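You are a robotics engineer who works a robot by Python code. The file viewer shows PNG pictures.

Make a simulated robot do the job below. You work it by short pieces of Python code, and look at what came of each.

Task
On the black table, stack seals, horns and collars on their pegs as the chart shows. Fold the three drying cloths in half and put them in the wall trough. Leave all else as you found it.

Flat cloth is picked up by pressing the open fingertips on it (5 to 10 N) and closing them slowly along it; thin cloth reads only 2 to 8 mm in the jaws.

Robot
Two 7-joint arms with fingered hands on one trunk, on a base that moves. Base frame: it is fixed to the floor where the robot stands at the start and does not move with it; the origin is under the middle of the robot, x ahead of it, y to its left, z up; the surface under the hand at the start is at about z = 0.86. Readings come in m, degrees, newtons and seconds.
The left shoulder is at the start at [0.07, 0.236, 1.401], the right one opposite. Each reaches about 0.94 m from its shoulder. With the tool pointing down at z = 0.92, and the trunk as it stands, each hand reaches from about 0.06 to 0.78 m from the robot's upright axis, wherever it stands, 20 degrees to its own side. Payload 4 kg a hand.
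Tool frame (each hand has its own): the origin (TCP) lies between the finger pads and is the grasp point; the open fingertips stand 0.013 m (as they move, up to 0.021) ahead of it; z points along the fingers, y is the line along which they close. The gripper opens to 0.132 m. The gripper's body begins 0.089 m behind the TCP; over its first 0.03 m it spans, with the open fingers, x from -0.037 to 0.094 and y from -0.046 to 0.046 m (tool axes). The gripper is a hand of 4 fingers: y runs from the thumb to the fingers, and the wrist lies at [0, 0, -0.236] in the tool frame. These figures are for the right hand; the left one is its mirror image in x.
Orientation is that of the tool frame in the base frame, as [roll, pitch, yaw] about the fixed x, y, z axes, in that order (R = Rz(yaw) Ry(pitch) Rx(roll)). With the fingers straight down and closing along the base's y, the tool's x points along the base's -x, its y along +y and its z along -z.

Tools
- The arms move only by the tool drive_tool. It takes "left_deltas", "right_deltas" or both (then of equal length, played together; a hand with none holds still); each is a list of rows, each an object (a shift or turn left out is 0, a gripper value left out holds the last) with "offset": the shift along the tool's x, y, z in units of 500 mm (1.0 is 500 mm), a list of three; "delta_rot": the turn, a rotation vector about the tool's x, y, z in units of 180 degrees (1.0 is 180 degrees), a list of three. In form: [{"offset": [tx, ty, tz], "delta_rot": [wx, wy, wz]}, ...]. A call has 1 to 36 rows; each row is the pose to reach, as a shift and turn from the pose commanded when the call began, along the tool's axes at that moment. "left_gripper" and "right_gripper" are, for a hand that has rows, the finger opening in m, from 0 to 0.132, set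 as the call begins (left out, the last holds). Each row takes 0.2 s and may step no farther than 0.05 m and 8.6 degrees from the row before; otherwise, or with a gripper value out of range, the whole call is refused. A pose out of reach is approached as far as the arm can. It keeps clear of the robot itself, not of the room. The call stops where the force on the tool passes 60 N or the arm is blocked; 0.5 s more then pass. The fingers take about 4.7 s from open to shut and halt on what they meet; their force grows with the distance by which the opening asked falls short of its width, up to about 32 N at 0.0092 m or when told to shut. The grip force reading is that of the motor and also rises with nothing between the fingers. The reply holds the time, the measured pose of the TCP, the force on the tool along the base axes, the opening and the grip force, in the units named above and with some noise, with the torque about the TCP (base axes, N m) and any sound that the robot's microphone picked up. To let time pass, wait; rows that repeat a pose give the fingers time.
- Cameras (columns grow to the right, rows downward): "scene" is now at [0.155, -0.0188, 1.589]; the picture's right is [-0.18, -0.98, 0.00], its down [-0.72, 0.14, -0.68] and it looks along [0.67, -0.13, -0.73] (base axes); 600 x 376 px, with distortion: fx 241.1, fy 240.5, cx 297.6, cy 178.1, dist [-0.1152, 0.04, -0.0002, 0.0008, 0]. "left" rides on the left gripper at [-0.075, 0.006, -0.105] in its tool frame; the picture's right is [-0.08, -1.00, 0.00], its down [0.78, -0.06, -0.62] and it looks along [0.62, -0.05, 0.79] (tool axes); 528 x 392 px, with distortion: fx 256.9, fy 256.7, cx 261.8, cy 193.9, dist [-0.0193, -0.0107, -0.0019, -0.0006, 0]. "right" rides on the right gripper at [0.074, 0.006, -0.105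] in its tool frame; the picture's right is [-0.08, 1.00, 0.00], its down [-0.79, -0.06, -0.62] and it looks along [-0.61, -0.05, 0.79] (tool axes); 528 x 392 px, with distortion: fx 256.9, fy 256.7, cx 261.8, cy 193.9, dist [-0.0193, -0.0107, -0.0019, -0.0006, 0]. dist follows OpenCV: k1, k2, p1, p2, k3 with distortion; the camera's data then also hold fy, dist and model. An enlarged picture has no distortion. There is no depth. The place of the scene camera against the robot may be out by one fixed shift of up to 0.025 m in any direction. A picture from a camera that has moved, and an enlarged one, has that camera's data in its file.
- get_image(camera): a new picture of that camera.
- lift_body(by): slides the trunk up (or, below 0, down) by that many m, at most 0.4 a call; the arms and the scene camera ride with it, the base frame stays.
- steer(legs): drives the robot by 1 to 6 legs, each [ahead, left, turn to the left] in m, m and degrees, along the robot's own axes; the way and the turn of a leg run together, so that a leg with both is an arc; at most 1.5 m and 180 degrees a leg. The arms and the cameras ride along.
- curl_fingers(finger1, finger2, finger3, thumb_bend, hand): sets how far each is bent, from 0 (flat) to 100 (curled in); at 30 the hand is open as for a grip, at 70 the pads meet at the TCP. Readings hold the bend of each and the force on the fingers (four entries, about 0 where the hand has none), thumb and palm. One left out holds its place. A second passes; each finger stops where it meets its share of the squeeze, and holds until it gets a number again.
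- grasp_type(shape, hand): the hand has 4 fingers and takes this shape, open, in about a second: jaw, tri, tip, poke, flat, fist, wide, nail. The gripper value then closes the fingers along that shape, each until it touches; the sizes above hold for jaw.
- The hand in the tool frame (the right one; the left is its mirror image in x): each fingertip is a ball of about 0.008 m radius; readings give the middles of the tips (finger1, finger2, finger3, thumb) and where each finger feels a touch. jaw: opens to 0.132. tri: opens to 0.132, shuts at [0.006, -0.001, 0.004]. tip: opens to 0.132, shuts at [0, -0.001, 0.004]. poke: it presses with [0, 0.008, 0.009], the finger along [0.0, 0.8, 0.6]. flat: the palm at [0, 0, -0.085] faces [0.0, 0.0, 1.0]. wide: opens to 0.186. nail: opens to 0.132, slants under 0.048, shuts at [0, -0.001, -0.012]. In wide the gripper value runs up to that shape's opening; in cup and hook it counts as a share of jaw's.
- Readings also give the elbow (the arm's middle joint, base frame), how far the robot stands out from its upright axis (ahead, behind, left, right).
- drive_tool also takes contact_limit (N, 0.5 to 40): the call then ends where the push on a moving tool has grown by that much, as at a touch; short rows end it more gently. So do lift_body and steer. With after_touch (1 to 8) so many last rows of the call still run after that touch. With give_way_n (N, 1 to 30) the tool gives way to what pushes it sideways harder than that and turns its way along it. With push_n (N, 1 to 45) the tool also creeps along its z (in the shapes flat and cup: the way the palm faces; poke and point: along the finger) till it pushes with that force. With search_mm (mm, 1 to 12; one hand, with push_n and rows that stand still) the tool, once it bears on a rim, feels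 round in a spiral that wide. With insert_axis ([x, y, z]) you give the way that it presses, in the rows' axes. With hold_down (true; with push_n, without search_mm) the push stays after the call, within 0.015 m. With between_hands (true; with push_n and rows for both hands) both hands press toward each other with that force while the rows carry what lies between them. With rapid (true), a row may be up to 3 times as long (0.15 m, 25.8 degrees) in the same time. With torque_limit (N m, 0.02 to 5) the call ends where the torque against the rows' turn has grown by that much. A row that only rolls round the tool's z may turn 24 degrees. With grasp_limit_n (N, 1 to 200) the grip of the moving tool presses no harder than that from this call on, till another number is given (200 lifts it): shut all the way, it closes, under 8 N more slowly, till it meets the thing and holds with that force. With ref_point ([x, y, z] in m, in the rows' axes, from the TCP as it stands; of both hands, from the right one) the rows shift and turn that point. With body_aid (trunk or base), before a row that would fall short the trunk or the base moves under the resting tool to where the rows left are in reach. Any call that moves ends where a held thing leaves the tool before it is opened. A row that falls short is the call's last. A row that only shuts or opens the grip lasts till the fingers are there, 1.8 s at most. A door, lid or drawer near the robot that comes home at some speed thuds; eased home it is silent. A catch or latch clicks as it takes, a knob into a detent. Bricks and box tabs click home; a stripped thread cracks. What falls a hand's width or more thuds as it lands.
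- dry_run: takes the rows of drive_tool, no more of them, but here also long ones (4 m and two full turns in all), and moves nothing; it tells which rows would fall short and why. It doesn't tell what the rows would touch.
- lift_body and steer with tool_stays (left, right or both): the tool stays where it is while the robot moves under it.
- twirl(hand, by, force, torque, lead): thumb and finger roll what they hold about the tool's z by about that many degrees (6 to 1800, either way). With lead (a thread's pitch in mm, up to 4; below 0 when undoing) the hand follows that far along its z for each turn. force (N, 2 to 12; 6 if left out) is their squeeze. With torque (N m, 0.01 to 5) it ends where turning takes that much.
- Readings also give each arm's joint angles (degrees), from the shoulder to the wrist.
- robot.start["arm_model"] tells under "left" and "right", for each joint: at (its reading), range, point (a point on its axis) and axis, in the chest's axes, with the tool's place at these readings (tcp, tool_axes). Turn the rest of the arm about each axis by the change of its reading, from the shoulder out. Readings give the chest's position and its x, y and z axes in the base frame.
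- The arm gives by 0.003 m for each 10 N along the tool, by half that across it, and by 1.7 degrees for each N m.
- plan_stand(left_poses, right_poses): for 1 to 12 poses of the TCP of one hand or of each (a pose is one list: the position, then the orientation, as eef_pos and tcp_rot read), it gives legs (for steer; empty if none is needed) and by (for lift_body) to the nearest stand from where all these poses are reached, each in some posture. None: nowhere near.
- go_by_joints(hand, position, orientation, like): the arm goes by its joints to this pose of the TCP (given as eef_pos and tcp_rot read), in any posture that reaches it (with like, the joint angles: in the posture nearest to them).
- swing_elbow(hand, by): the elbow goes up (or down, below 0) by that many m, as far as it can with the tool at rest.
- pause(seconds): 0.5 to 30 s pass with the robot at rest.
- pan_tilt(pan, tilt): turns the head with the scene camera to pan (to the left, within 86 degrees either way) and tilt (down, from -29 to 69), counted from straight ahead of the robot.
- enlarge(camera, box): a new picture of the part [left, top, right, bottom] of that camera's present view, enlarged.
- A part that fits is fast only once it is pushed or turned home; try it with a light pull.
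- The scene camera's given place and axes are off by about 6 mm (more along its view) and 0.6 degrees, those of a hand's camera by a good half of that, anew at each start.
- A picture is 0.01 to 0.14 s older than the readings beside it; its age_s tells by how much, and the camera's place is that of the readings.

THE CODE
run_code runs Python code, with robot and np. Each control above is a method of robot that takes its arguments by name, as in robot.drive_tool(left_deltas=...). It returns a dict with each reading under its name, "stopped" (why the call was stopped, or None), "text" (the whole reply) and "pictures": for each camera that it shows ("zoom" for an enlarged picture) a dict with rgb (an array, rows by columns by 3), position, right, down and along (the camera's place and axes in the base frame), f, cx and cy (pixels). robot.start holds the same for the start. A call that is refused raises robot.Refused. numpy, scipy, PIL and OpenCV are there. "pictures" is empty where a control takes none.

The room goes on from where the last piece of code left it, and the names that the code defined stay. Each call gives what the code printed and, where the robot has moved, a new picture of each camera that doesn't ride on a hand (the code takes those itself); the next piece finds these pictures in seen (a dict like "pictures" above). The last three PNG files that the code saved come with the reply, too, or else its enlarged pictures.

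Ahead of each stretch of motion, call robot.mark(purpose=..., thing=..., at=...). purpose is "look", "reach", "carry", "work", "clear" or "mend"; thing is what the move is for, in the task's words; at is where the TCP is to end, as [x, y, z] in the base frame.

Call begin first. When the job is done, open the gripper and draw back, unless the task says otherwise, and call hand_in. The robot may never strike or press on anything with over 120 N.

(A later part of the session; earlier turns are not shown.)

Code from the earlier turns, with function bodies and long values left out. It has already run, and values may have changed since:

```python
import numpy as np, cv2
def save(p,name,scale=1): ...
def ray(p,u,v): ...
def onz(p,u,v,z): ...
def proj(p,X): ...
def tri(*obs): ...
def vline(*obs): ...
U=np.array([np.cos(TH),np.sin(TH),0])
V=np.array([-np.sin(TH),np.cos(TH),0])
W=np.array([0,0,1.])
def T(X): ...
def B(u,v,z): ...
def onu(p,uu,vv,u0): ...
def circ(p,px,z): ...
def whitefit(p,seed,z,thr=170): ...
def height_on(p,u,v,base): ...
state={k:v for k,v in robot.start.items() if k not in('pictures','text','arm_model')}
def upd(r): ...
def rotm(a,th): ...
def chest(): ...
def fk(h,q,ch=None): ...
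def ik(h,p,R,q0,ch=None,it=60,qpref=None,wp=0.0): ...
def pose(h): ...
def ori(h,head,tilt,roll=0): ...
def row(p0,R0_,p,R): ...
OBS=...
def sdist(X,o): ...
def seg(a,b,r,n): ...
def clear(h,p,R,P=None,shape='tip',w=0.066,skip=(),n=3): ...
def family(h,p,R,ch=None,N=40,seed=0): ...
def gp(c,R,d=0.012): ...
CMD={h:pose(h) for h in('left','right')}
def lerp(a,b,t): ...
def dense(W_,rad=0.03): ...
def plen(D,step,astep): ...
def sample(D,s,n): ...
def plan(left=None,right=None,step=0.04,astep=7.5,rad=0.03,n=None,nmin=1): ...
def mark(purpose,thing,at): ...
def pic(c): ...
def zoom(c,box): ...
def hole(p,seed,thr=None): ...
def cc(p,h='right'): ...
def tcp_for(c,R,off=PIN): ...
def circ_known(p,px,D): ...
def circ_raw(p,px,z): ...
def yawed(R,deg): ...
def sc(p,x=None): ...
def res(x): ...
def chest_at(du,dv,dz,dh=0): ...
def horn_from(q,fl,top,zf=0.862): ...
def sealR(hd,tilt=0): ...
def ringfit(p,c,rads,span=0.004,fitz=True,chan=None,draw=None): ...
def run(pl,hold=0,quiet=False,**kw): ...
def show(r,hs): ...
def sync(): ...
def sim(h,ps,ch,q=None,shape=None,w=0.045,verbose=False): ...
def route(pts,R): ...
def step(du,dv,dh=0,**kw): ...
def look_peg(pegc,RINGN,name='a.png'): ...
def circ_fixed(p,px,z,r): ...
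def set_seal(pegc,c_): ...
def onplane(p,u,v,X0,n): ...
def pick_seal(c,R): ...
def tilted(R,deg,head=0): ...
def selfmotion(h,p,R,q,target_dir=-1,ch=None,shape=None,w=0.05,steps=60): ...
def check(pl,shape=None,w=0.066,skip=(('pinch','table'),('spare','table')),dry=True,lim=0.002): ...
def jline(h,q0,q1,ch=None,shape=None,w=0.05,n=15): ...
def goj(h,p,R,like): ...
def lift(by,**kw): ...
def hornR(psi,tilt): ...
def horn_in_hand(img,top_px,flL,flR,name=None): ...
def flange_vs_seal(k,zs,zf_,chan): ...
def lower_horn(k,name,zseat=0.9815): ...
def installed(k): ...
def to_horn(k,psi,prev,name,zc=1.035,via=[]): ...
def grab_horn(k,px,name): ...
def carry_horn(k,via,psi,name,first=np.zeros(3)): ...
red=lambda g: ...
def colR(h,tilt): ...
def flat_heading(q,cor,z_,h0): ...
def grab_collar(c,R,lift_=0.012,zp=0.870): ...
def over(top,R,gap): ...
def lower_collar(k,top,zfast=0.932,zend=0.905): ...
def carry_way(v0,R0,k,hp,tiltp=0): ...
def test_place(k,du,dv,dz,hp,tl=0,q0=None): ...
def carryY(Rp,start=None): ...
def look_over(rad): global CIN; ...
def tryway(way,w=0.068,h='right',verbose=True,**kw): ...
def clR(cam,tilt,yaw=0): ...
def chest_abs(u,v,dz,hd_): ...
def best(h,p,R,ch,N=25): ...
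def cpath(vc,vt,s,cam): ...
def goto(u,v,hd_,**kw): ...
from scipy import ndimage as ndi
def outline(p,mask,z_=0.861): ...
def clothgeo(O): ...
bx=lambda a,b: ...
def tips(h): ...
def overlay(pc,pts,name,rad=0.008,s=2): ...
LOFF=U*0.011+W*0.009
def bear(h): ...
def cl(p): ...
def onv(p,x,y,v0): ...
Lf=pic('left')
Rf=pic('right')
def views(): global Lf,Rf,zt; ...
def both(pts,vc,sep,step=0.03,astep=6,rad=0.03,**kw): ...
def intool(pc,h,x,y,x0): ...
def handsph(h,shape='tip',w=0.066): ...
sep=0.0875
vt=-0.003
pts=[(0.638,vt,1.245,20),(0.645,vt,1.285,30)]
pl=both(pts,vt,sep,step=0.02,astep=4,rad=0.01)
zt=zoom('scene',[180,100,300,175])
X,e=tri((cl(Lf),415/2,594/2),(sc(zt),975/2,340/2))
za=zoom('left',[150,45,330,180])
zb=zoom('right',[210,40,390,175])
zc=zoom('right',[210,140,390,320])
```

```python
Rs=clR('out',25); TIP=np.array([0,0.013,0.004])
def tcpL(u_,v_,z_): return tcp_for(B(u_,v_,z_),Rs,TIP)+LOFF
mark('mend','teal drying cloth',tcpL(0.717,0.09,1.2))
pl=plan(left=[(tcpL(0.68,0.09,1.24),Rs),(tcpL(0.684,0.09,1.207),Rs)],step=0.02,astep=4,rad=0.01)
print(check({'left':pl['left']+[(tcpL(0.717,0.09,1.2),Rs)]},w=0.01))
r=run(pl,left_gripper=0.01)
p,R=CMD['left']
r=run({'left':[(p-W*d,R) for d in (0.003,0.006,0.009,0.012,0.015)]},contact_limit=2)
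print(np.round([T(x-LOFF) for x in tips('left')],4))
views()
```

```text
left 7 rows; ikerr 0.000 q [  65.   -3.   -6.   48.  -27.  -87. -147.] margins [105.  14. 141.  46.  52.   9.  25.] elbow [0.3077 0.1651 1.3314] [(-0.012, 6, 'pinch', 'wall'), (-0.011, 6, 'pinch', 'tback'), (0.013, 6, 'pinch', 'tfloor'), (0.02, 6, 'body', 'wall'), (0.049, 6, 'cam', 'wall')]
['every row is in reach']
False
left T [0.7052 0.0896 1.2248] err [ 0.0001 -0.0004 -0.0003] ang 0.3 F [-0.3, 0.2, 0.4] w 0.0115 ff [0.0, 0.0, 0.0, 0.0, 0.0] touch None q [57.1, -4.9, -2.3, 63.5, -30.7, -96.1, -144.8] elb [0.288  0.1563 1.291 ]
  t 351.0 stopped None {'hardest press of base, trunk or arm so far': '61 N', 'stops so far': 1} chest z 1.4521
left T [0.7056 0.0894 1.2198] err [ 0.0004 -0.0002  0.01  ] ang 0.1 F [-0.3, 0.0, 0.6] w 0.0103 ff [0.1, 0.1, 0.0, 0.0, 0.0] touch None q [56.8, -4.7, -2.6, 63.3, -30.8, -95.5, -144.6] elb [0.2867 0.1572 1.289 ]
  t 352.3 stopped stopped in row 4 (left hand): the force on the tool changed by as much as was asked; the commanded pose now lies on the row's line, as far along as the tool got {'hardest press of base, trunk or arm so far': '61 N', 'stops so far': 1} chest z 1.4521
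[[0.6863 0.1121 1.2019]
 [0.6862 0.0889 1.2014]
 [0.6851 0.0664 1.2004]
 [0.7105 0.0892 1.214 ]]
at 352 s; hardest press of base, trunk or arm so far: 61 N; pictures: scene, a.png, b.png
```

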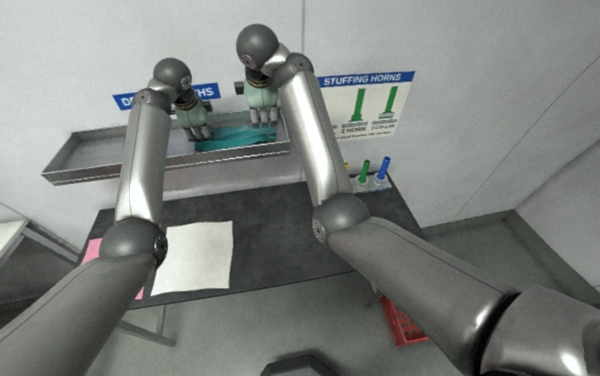

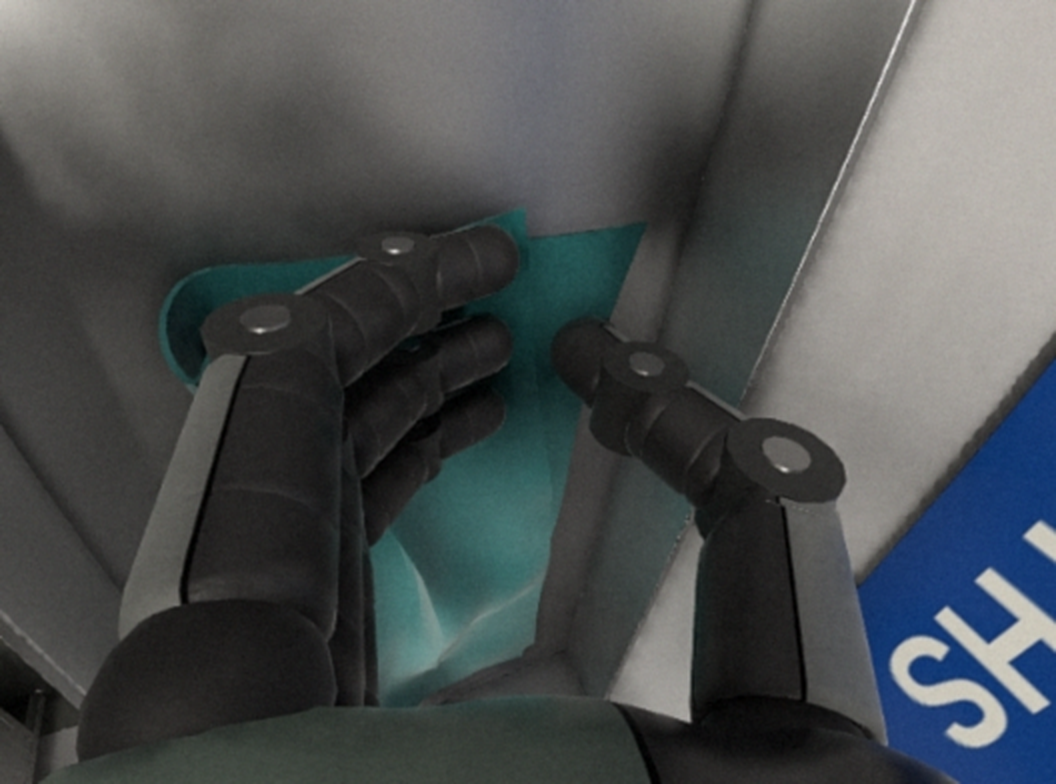

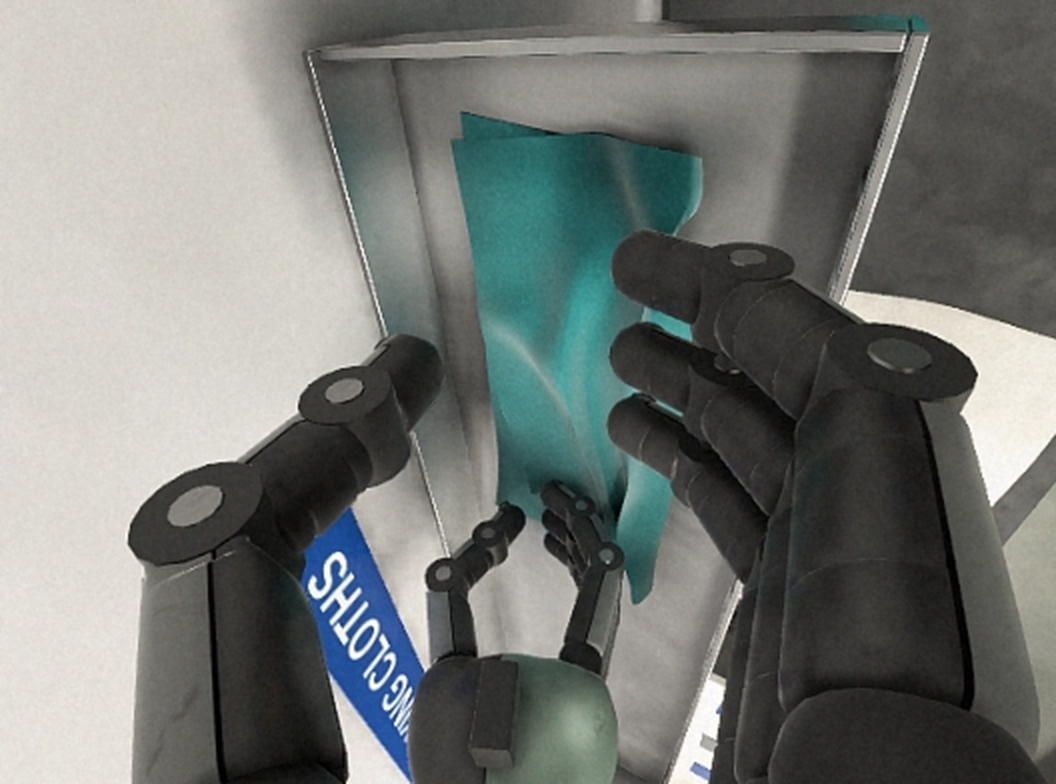

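```python
OBS.update(wall=bx([0.763,-2,0],[1.2,2,3]),tback=bx([0.757,-0.155,1.168],[0.82,0.508,1.228]),tlip=bx([0.580,-0.155,1.168],[0.589,0.508,1.222]))
_clear=clear
def clear(h,p,R,P=None,*a,**k):
    if h=='left': p=p-LOFF; P=None if P is None else P-LOFF
    return _clear(h,p,R,P,*a,**k)
p,R=CMD['left']; t0=p+R@TIP
rows=[(tcp_for(t0+U*0.03*t,clR('out',25+3*t),TIP),clR('out',25+3*t)) for t in (0,0,0.1,0.25,0.4,0.55,0.7,0.85,0.95,1)]
print(check({'left':rows},w=0.01))
r=run({'left':rows},push_n=2.5)
print(np.round([T(x-LOFF) for x in tips('left')],4))
views()
```

```text
left 10 rows; ikerr 0.000 q [  61.   -3.   -7.   54.  -28.  -87. -145.] margins [109.  19. 140.  52.  54.  20.  27.] elbow [0.3007 0.1682 1.3123] [(0.004, 9, 'pinch', 'tback'), (0.005, 0, 'pinch', 'tfloor'), (0.008, 9, 'pinch', 'wall'), (0.039, 0, 'pinch', 'tlip'), (0.044, 9, 'body', 'wall')]
['every row is in reach']
True
left T [0.734  0.0895 1.2221] err [-0.0012  0.0002  0.0018] ang 0.5 F [-0.5, 0.2, 0.2] w 0.0101 ff [0.0, 0.0, 0.0, 0.1, 0.1] touch None q [60.6, -3.0, -5.5, 56.0, -29.4, -88.7, -144.6] elb [0.2975 0.1659 1.31  ]
  t 354.6 stopped None {'hardest press of base, trunk or arm so far': '61 N', 'stops so far': 1} chest z 1.4521
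[[0.714  0.1128 1.2027]
 [0.714  0.0893 1.2013]
 [0.7137 0.0666 1.2024]
 [0.7387 0.0893 1.2169]]
at 355 s; hardest press of base, trunk or arm so far: 61 N; pictures: scene, a.png, b.png
```

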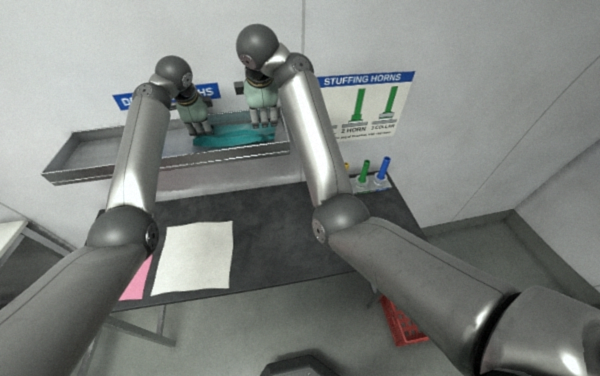

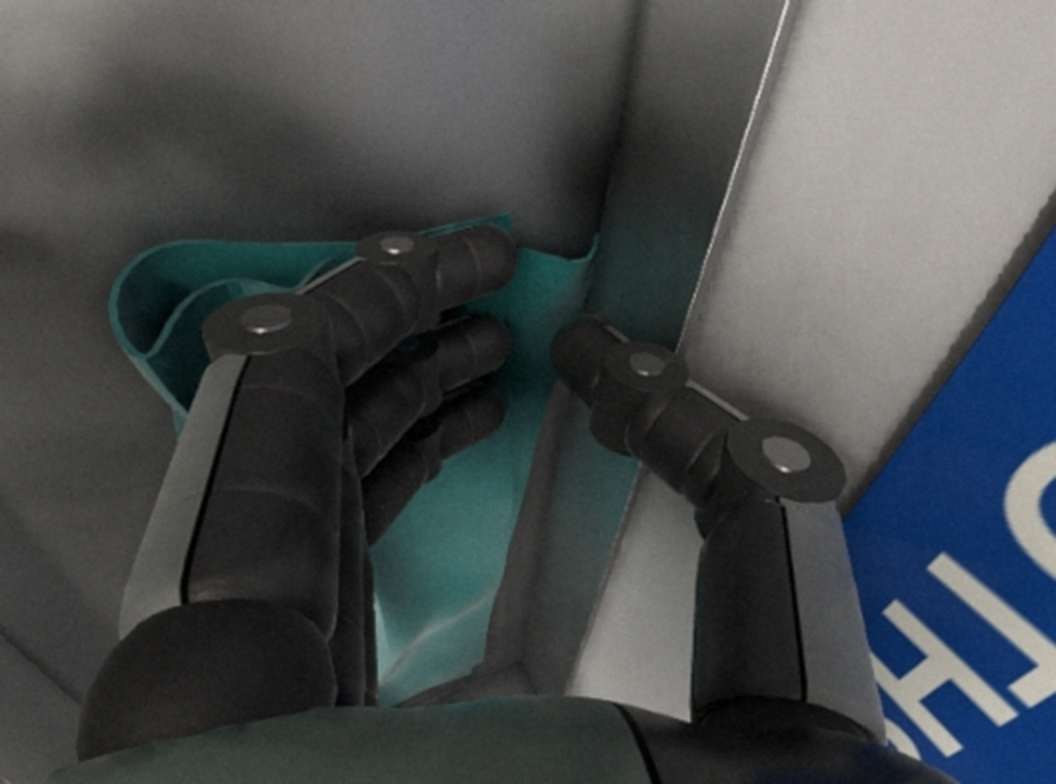

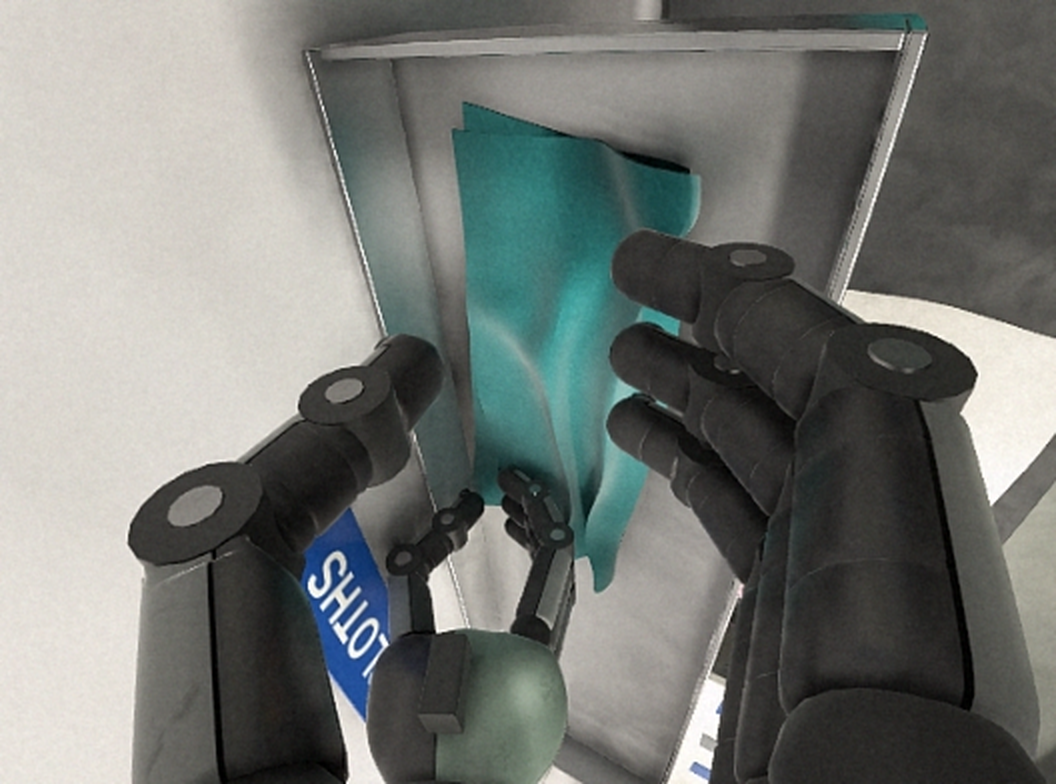

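```python
mark('clear','teal drying cloth',B(0.645,vt+sep,1.285)+LOFF)
p,R=CMD['left']
pl=plan(left=[(p+W*0.03-U*0.006,R),(B(0.65,vt+sep,1.29)+LOFF,clR('out',30))],step=0.02,astep=4,rad=0.02)
assert check(pl,w=0.012)
r=run(pl)
Lf=pic('left'); Rf=pic('right')
za=zoom('left',[170,45,350,180]); save(za,'a.png',2)
zt=zoom('scene',[180,100,300,175]); save(zt,'b.png',2)
zw=zoom('scene',[130,205,260,305]); save(zw,'c.png',2)
```

```text
left 7 rows; ikerr 0.000 q [  55.  -10.    2.   80.  -34. -107. -145.] margins [108.  13. 142.  53.  50.   8.  27.] elbow [0.2792 0.1314 1.2792] [(0.011, 0, 'pinch', 'tback'), (0.011, 0, 'pinch', 'wall'), (0.017, 0, 'pinch', 'tfloor'), (0.047, 0, 'body', 'wall'), (0.058, 5, 'pinch', 'tlip')]
['every row is in reach']
left T [0.66   0.0843 1.2978] err [-0.001  -0.0002 -0.0012] ang 0.2 F [-0.2, 0.3, 0.1] w 0.0098 ff [0.0, 0.0, 0.0, 0.1, 0.0] touch None q [53.9, -10.1, 2.8, 81.5, -35.5, -108.1, -144.1] elb [0.2753 0.1281 1.276 ]
  t 356.4 stopped None {'hardest press of base, trunk or arm so far': '61 N', 'stops so far': 1} chest z 1.4521
at 356 s; hardest press of base, trunk or arm so far: 61 N; pictures: scene, a.png, b.png, c.png
```

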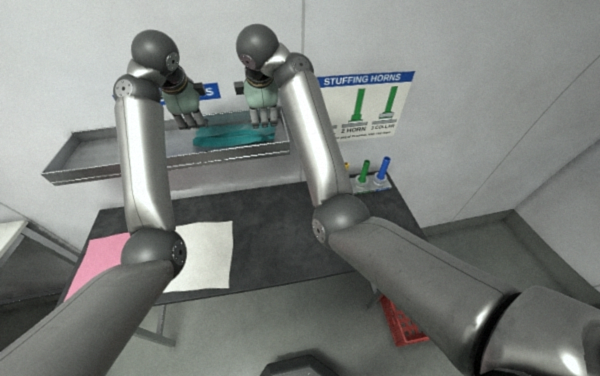

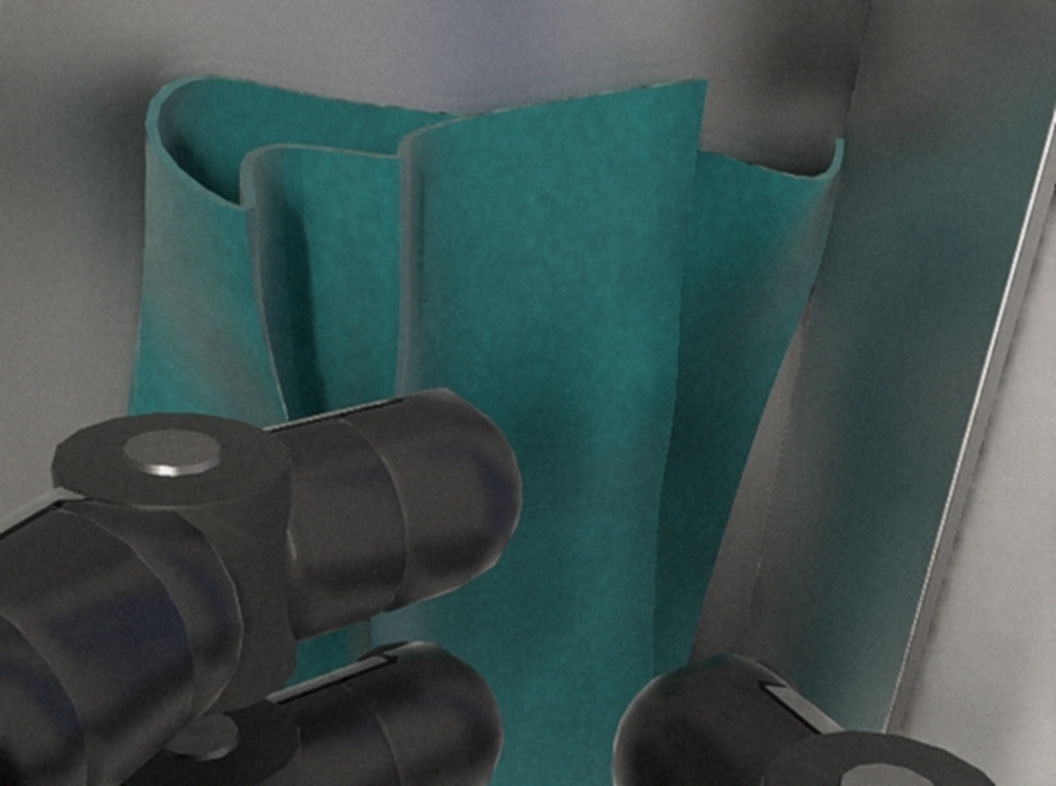

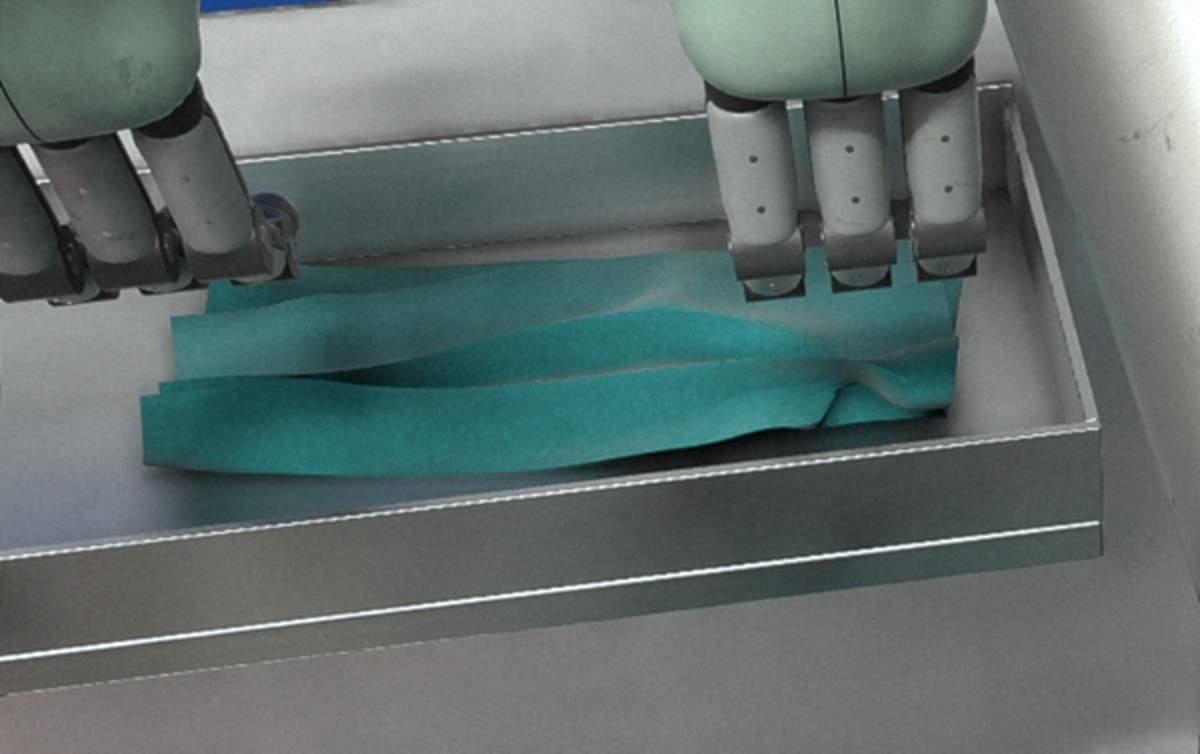

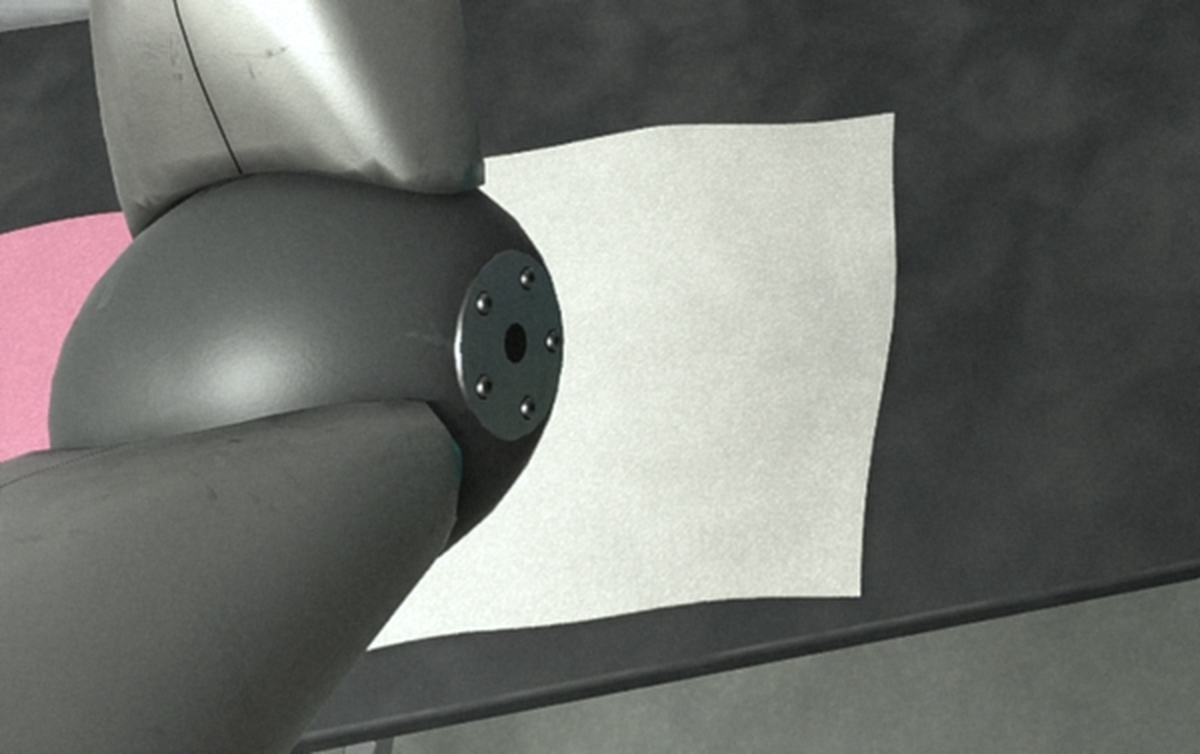

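```python
mark('reach','white drying cloth',B(0.48,0.12,0.873))
r=goto(-0.085,0.20,-9.06)
zw=zoom('scene',[195,195,325,305]); save(zw,'a.png',2)
g=ndi.gaussian_filter(zw['rgb'].astype(float),(1,1,0))
```

```text
left T [0.6676 0.3361 1.2977] err [ 0.0077  0.2517 -0.0001] ang 0.3 F [-0.2, 0.2, -0.1] w 0.0098 ff [0.0, 0.1, 0.0, 0.0, 0.0] touch None q [54.1, -10.0, 2.6, 81.4, -35.5, -108.1, -144.0] elb [0.2821 0.377  1.277 ]
right T [0.6534 0.1608 1.2849] err [0.0075 0.2517 0.0001] ang 0.2 F [-0.1, 0.1, -0.3] w 0.0403 ff [0.0, 0.1, 0.1, 0.1, 0.0] touch None q [54.7, -15.5, -3.1, 76.5, -45.5, -107.9, -126.4] elb [0.2781 0.0594 1.2851]
  t 358.9 stopped None {'hardest press of base, trunk or arm so far': '61 N', 'stops so far': 1} chest z 1.4521
base [-0.0834  0.2018  0.    ] -9.3
at 359 s; hardest press of base, trunk or arm so far: 61 N; pictures: scene, a.png
```

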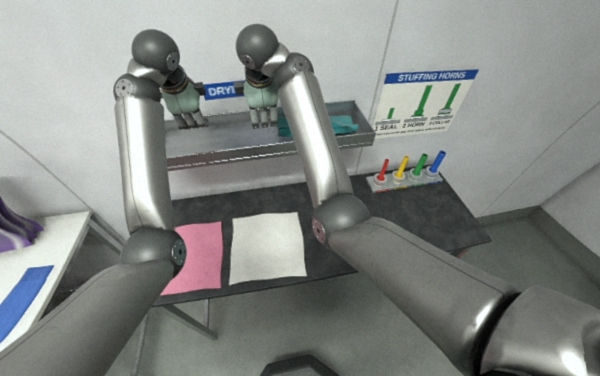

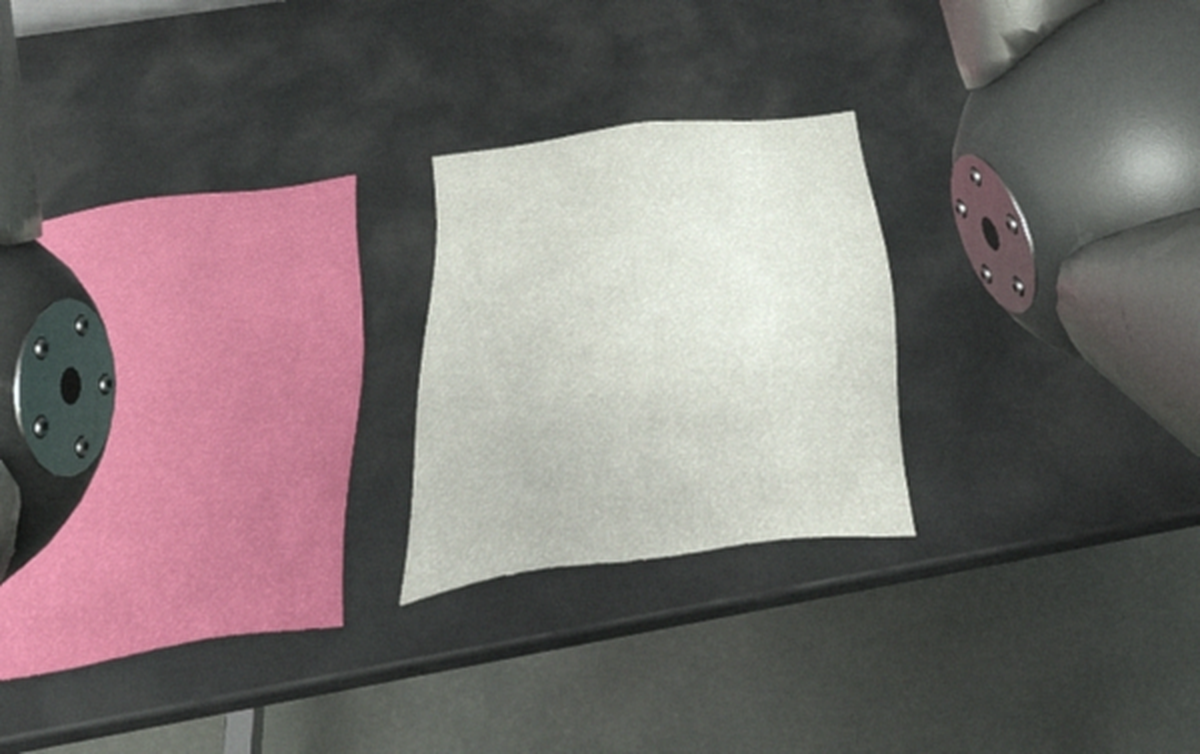

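```python
Ow=outline(sc(zw),(g[...,1]>150)&(np.abs(g[...,0]-g[...,1])<20)&(np.arange(g.shape[0])[:,None]>30)); cor_w=clothgeo(Ow)
def frame(cor):
    c=cor.mean(0); e=(cor[0]+cor[3]-cor[1]-cor[2]); f=(cor[0]+cor[1]-cor[2]-cor[3])
    return c,np.degrees((np.arctan2(-e[0],e[1])+np.arctan2(f[1],f[0]))/2)
c,yw=frame(cor_w); c=c+[0.007,0.002]; print(c,yw)
W0=0.042; SEP=0.09
def grips(c,yw,du=0.0):
    a=np.radians(yw); eu=np.array([np.cos(a),np.sin(a)]); ev=np.array([-np.sin(a),np.cos(a)])
    return {'left':(B(*(c+ev*SEP+eu*du),0.873)+LOFF,clR('out',0.7,yw)),'right':(B(*(c-ev*SEP+eu*du),0.873),clR('out',-1.0,yw))}
G=grips(c,yw,-0.002)
pts=[(0.57,0.235,1.285,42),(0.505,0.22,1.21,45),(0.485,0.212,1.08,28)]
wl=[(B(u_,v_+SEP,z_)+LOFF,clR('out',t_)) for u_,v_,z_,t_ in pts]+[(G['left'][0]+W*0.08,clR('out',6,yw)),(G['left'][0]+W*0.025,G['left'][1])]
wr=[(B(u_,v_-SEP,z_),clR('out',t_)) for u_,v_,z_,t_ in pts]+[(G['right'][0]+W*0.08,clR('out',6,yw)),(G['right'][0]+W*0.025,G['right'][1])]
pl=plan(left=wl,right=wr,step=0.04,astep=6,rad=0.04)
ok=check(pl,w=W0); print(ok)
```

```text
corners FL FR NR NL [[0.608, 0.322], [0.596, 0.076], [0.347, 0.09], [0.359, 0.337]]
  v 0.098 near 0.347 far 0.596 mid 0.4719 len 0.249
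  v 0.134 near 0.354 far 0.600 mid 0.4771 len 0.246
  v 0.171 near 0.358 far 0.607 mid 0.4823 len 0.250
  v 0.208 near 0.359 far 0.611 mid 0.4847 len 0.252
  v 0.244 near 0.362 far 0.608 mid 0.4850 len 0.247
  v 0.281 near 0.364 far 0.607 mid 0.4858 len 0.243
  v 0.318 near 0.362 far 0.588 mid 0.4748 len 0.226
  u 0.409 right 0.087 left 0.332 mid 0.2094 len 0.246
  u 0.469 right 0.077 left 0.329 mid 0.2030 len 0.252
  u 0.529 right 0.076 left 0.322 mid 0.1989 len 0.246
[0.4844 0.2082] -3.106253938934117
left 14 rows; ikerr 0.000 q [  25.   -6.   -7.   67.  -38.  -93. -136.] margins [ 81.  11. 137.  23.  40.   6.  29.] elbow [0.1641 0.3997 1.1533] [(0.033, 1, 'pinch', 'tlip'), (0.044, 5, 'pinch', 'tfloor'), (0.058, 13, 'fore', 'tfloor'), (0.058, 13, 'wrist', 'tfloor'), (0.059, 13, 'fore', 'tlip')]
right 14 rows; ikerr 0.000 q [  25.   -7.   -6.   66.  -48.  -94. -120.] margins [ 81.   7. 135.  25.  27.   5.  46.] elbow [0.1608 0.0096 1.1524] [(0.032, 1, 'pinch', 'tlip'), (0.045, 5, 'pinch', 'tfloor'), (0.06, 13, 'fore', 'tfloor'), (0.06, 13, 'wrist', 'tfloor'), (0.062, 13, 'fore', 'tlip')]
['every row is in reach']
True
at 359 s; hardest press of base, trunk or arm so far: 61 N; pictures: scene
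```

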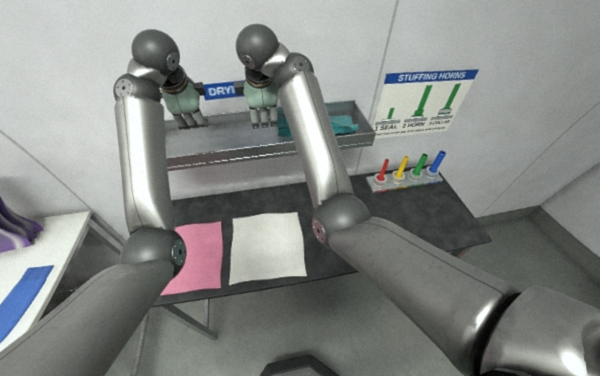

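```python
r=run(pl,left_gripper=W0,right_gripper=W0)
views()
```

```text
left T [0.4991 0.2977 0.9065] err [ 0.0008 -0.0005 -0.0005] ang 0.2 F [-0.2, 0.3, 0.1] w 0.0413 ff [0.0, 0.0, 0.1, 0.1, 0.1] touch None q [25.2, -5.5, -7.1, 68.0, -39.7, -93.6, -134.7] elb [0.1612 0.3984 1.153 ]
right T [0.4787 0.118  0.8976] err [ 0.0012 -0.0004 -0.0004] ang 0.2 F [-0.2, -0.4, -0.5] w 0.0418 ff [0.0, 0.0, 0.1, 0.0, 0.0] touch None q [22.4, -6.8, -8.1, 70.0, -36.0, -94.7, -130.9] elb [0.1473 0.0103 1.1462]
  t 362.8 stopped None {'hardest press of base, trunk or arm so far': '61 N', 'stops so far': 1} chest z 1.4522
at 363 s; hardest press of base, trunk or arm so far: 61 N; pictures: scene, a.png, b.png
```

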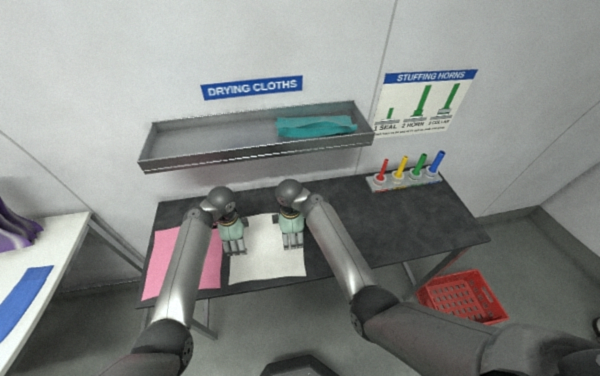

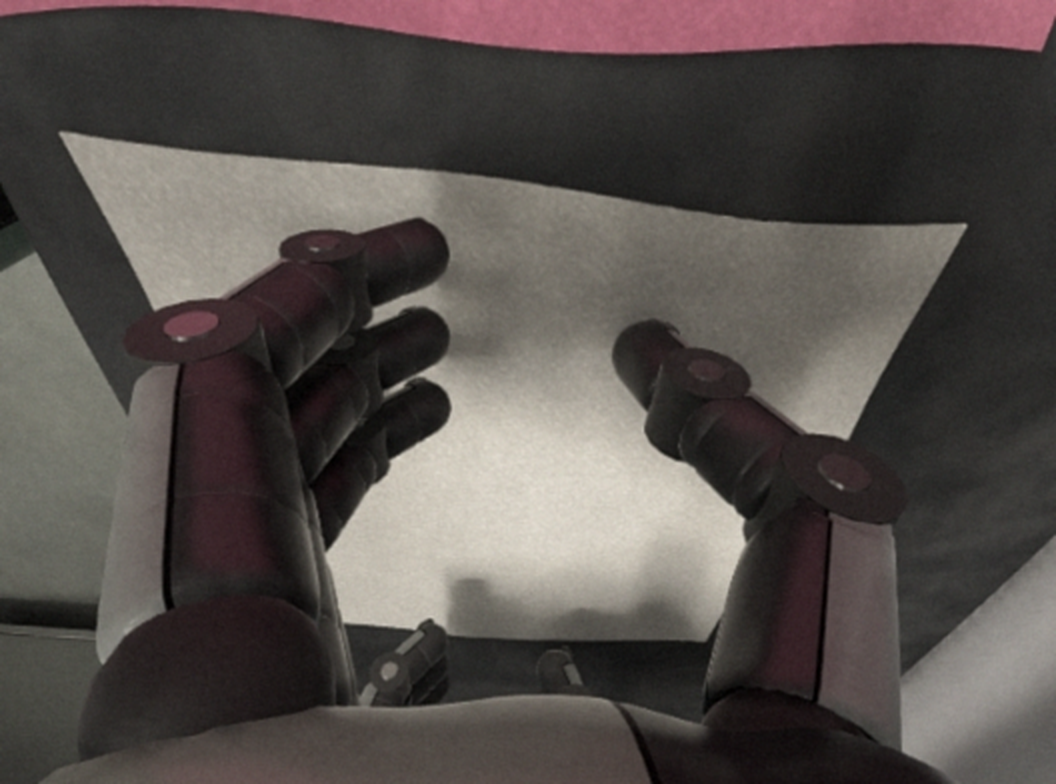

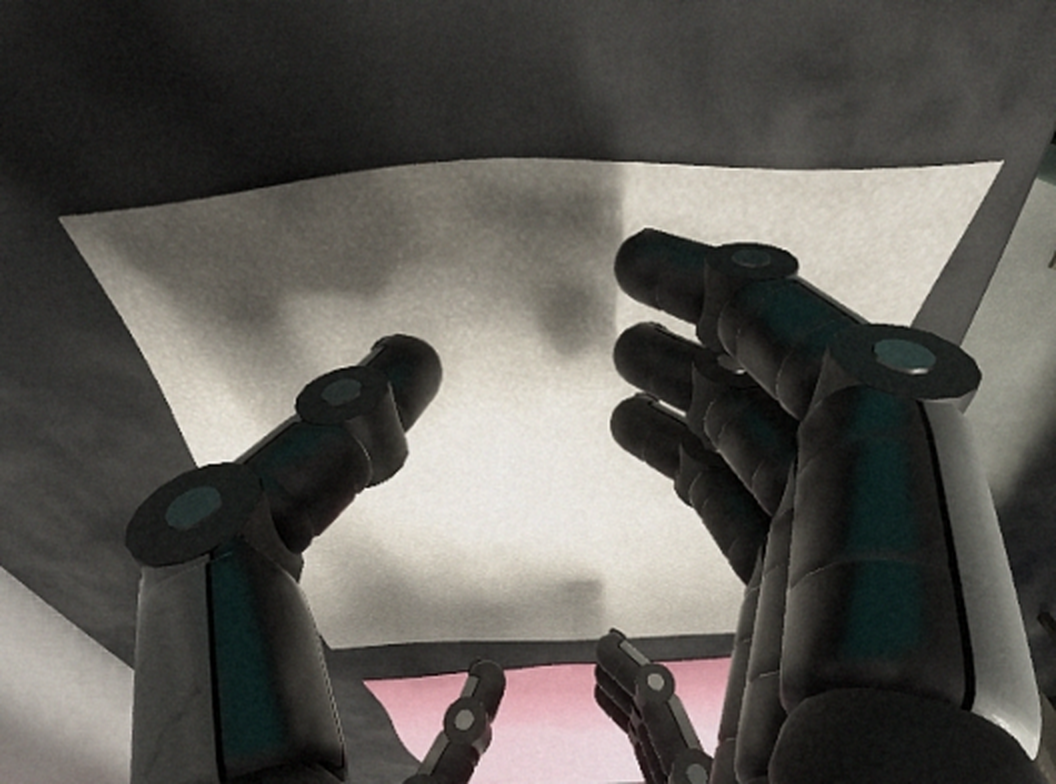

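```python
def corners(NL,FL,FR,NR):
    q=cl(Lf); a=[T(onz(q,x/2-.25,y/2-.25,0.860))[:2] for x,y in (FL,NL)]
    q=cc(Rf); b=[T(onz(q,x/2-.25,y/2-.25,0.860))[:2] for x,y in (FR,NR)]
    return np.array([a[0],b[0],b[1],a[1]])
cor_w=corners((59,130),(968,223),(58,216),(1005,160)); print(cor_w,np.linalg.norm(cor_w-np.roll(cor_w,1,0),axis=1))
c,yw=frame(cor_w); print(c,yw)
G=grips(c,yw,0.0)
def press(G,thing):
    mark('reach',thing,G['right'][0])
    r=run({h:[(G[h][0]+W*0.012,G[h][1]),(G[h][0]+W*0.002,G[h][1])] for h in G},quiet=True)
    r=run({h:[CMD[h]]*4 for h in G},push_n=5)
    print(bear('left'),bear('right'))
assert np.abs(c-[0.484,0.208]).max()<0.006
press(G,'white drying cloth')
```

```text
[[0.6178 0.3237]
 [0.5998 0.0757]
 [0.3511 0.0944]
 [0.3689 0.3433]] [0.2497 0.2486 0.2494 0.2496]
[0.4844 0.2093] -4.263066214685454
left T [0.5021 0.2996 0.8819] err [ 0.0002  0.0002 -0.0021] ang 0.2 F [-0.3, -0.5, 4.8] w 0.042 ff [0.0, 0.0, 0.0, 0.0, 0.1] touch None q [26.9, -3.6, -9.8, 62.0, -38.8, -88.2, -135.2] elb [0.171  0.4079 1.158 ]
right T [0.4773 0.1199 0.8729] err [ 0.0003  0.0005 -0.0018] ang 0.2 F [-0.9, 0.1, 5.7] w 0.0422 ff [0.0, 0.0, 0.0, 0.1, 0.0] touch None q [23.4, -5.0, -11.6, 65.2, -34.2, -89.9, -128.7] elb [0.1528 0.0022 1.148 ]
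  t 365.8 stopped None {'hardest press of base, trunk or arm so far': '61 N', 'stops so far': 1} chest z 1.4524
(np.float64(4.8), array([-0.016,  0.008])) (np.float64(5.7), array([ 0.0072, -0.0006]))
at 366 s; hardest press of base, trunk or arm so far: 61 N; pictures: scene
```

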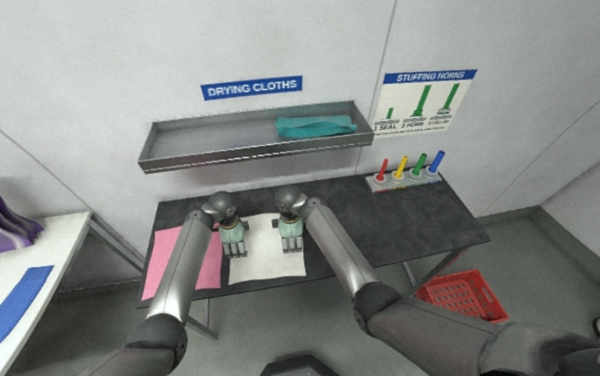

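```python
def pinch(yw,thing,dt={'left':-0.5,'right':0.0}):
    eu=U*np.cos(np.radians(yw))+V*np.sin(np.radians(yw)); ev=np.cross(W,eu)
    mark('work',thing,CMD['right'][0]-eu*0.019)
    ts=(0.12,0.27,0.42,0.57,0.72,0.87,1,1)
    r=run({h:[(CMD[h][0]-eu*0.019*t,rotm(ev,-np.radians(dt[h]))@CMD[h][1]) for t in ts] for h in('left','right')},push_n=4.5,left_gripper=0.0035,right_gripper=0.0035,grasp_limit_n=13)
    print(bear('left'),bear('right'),state['left_finger_force'],state['right_finger_force'])
    print(state['left_fingertips'],state['left_bend']); print(state['right_fingertips'],state['right_bend'])
print(np.round(rotm(V,-np.radians(5))@clR('out',0)-clR('out',5),3).max())
pinch(yw,'white drying cloth')
views(); zt=zoom('scene',[205,185,335,300]); save(zt,'c.png',2)
```

```text
0.0
left T [0.4832 0.3007 0.8818] err [ 0.     -0.0003 -0.0001] ang 0.3 F [-0.8, 0.2, 3.1] w 0.007 ff [0.0, 0.0, 0.0, 0.0, 0.0] touch None q [23.3, -4.0, -8.8, 67.1, -40.6, -90.5, -134.2] elb [0.1518 0.4072 1.1472]
right T [0.4581 0.1215 0.8714] err [-0.0002  0.0002 -0.0015] ang 0.2 F [-0.3, 0.2, 0.3] w 0.0192 ff [0.0, 0.0, 0.1, 0.0, 0.0] touch None q [19.8, -5.2, -11.3, 69.9, -35.3, -91.5, -127.7] elb [0.1333 0.0031 1.138 ]
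  t 367.9 stopped None {'hardest press of base, trunk or arm so far': '61 N', 'stops so far': 1} chest z 1.4523
(np.float64(3.1), array([0.0064, 0.001 ])) (np.float64(0.3), array([-0.0031,  0.0198])) 13.1 12.8
[[-0.0224, 0.0106, 0.0045], [-0.0001, 0.009, 0.0041], [0.0231, 0.0081, 0.0037], [-0.0003, -0.0096, 0.0021]] [69.0, 70.0, 70.0, 68.0]
[[0.0231, 0.0061, 0.0032], [0.0005, 0.0081, 0.004], [-0.0231, 0.0056, 0.0039], [-0.0003, -0.0221, 0.0023]] [71.0, 70.0, 71.0, 60.0]
at 369 s; hardest press of base, trunk or arm so far: 61 N; pictures: scene, a.png, b.png, c.png
```

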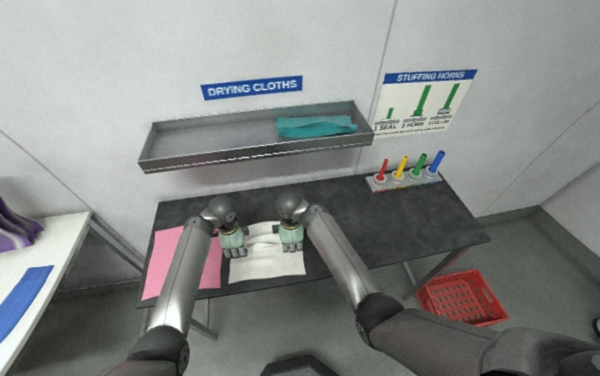

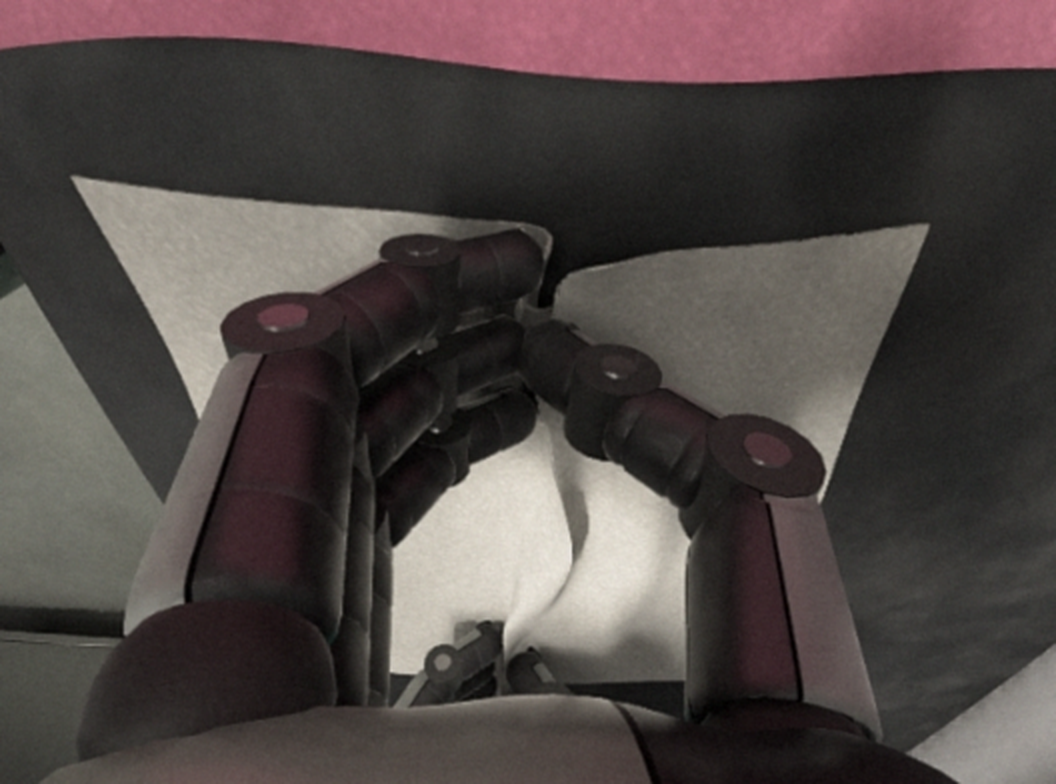

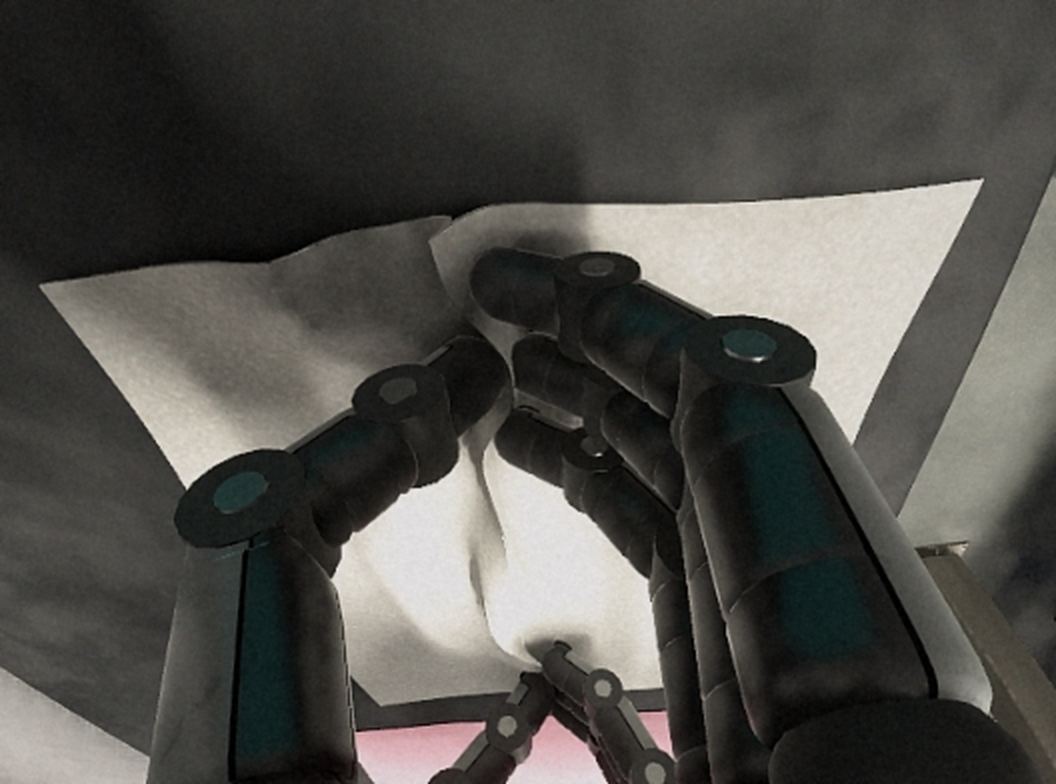

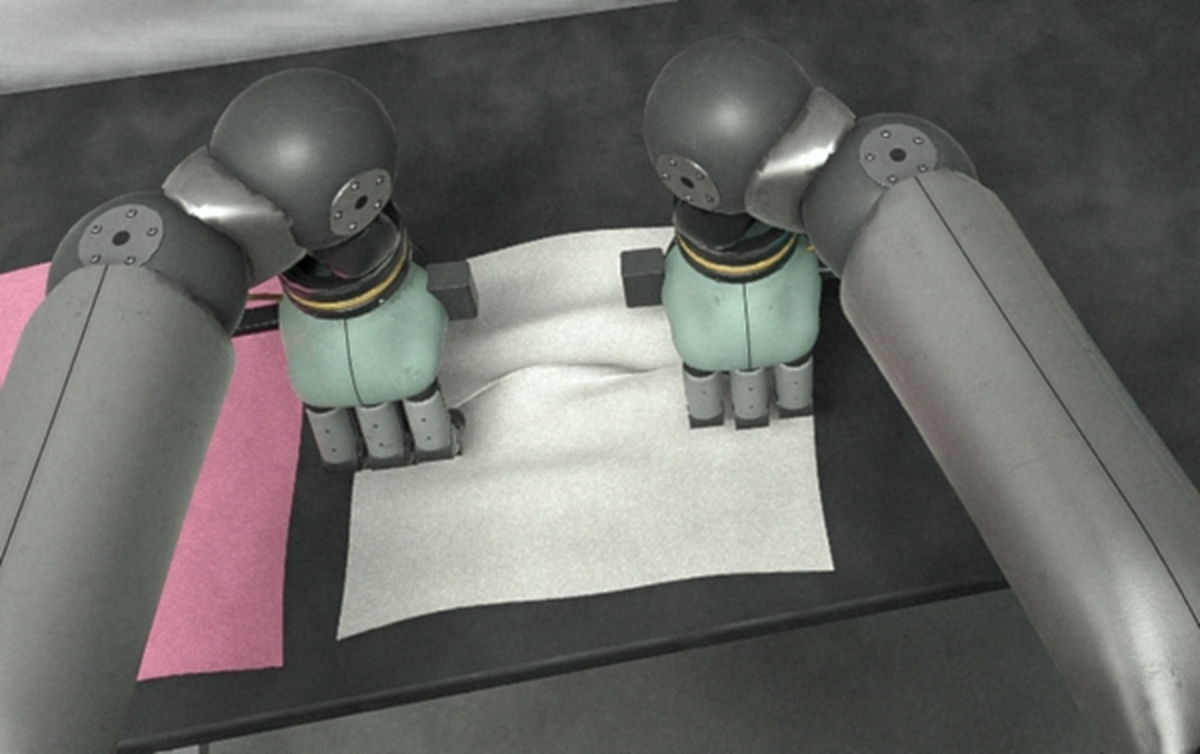

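```python
cor2=corners((71,175),(930,223),(38,285),(985,179)); print(cor2-cor_w)
print(T(pose('left')[0]-LOFF),T(pose('right')[0]))
za=zoom('left',[210,95,330,205]); save(za,'a.png',2)
zb=zoom('right',[190,90,320,225]); save(zb,'b.png',2)
```

```text
[[-0.0492  0.0095]
 [-0.0316  0.0088]
 [ 0.0047 -0.0001]
 [ 0.0034  0.0006]]
[0.4722 0.3007 0.8728] [0.4581 0.1215 0.8714]
at 369 s; hardest press of base, trunk or arm so far: 61 N; pictures: a.png, b.png
```

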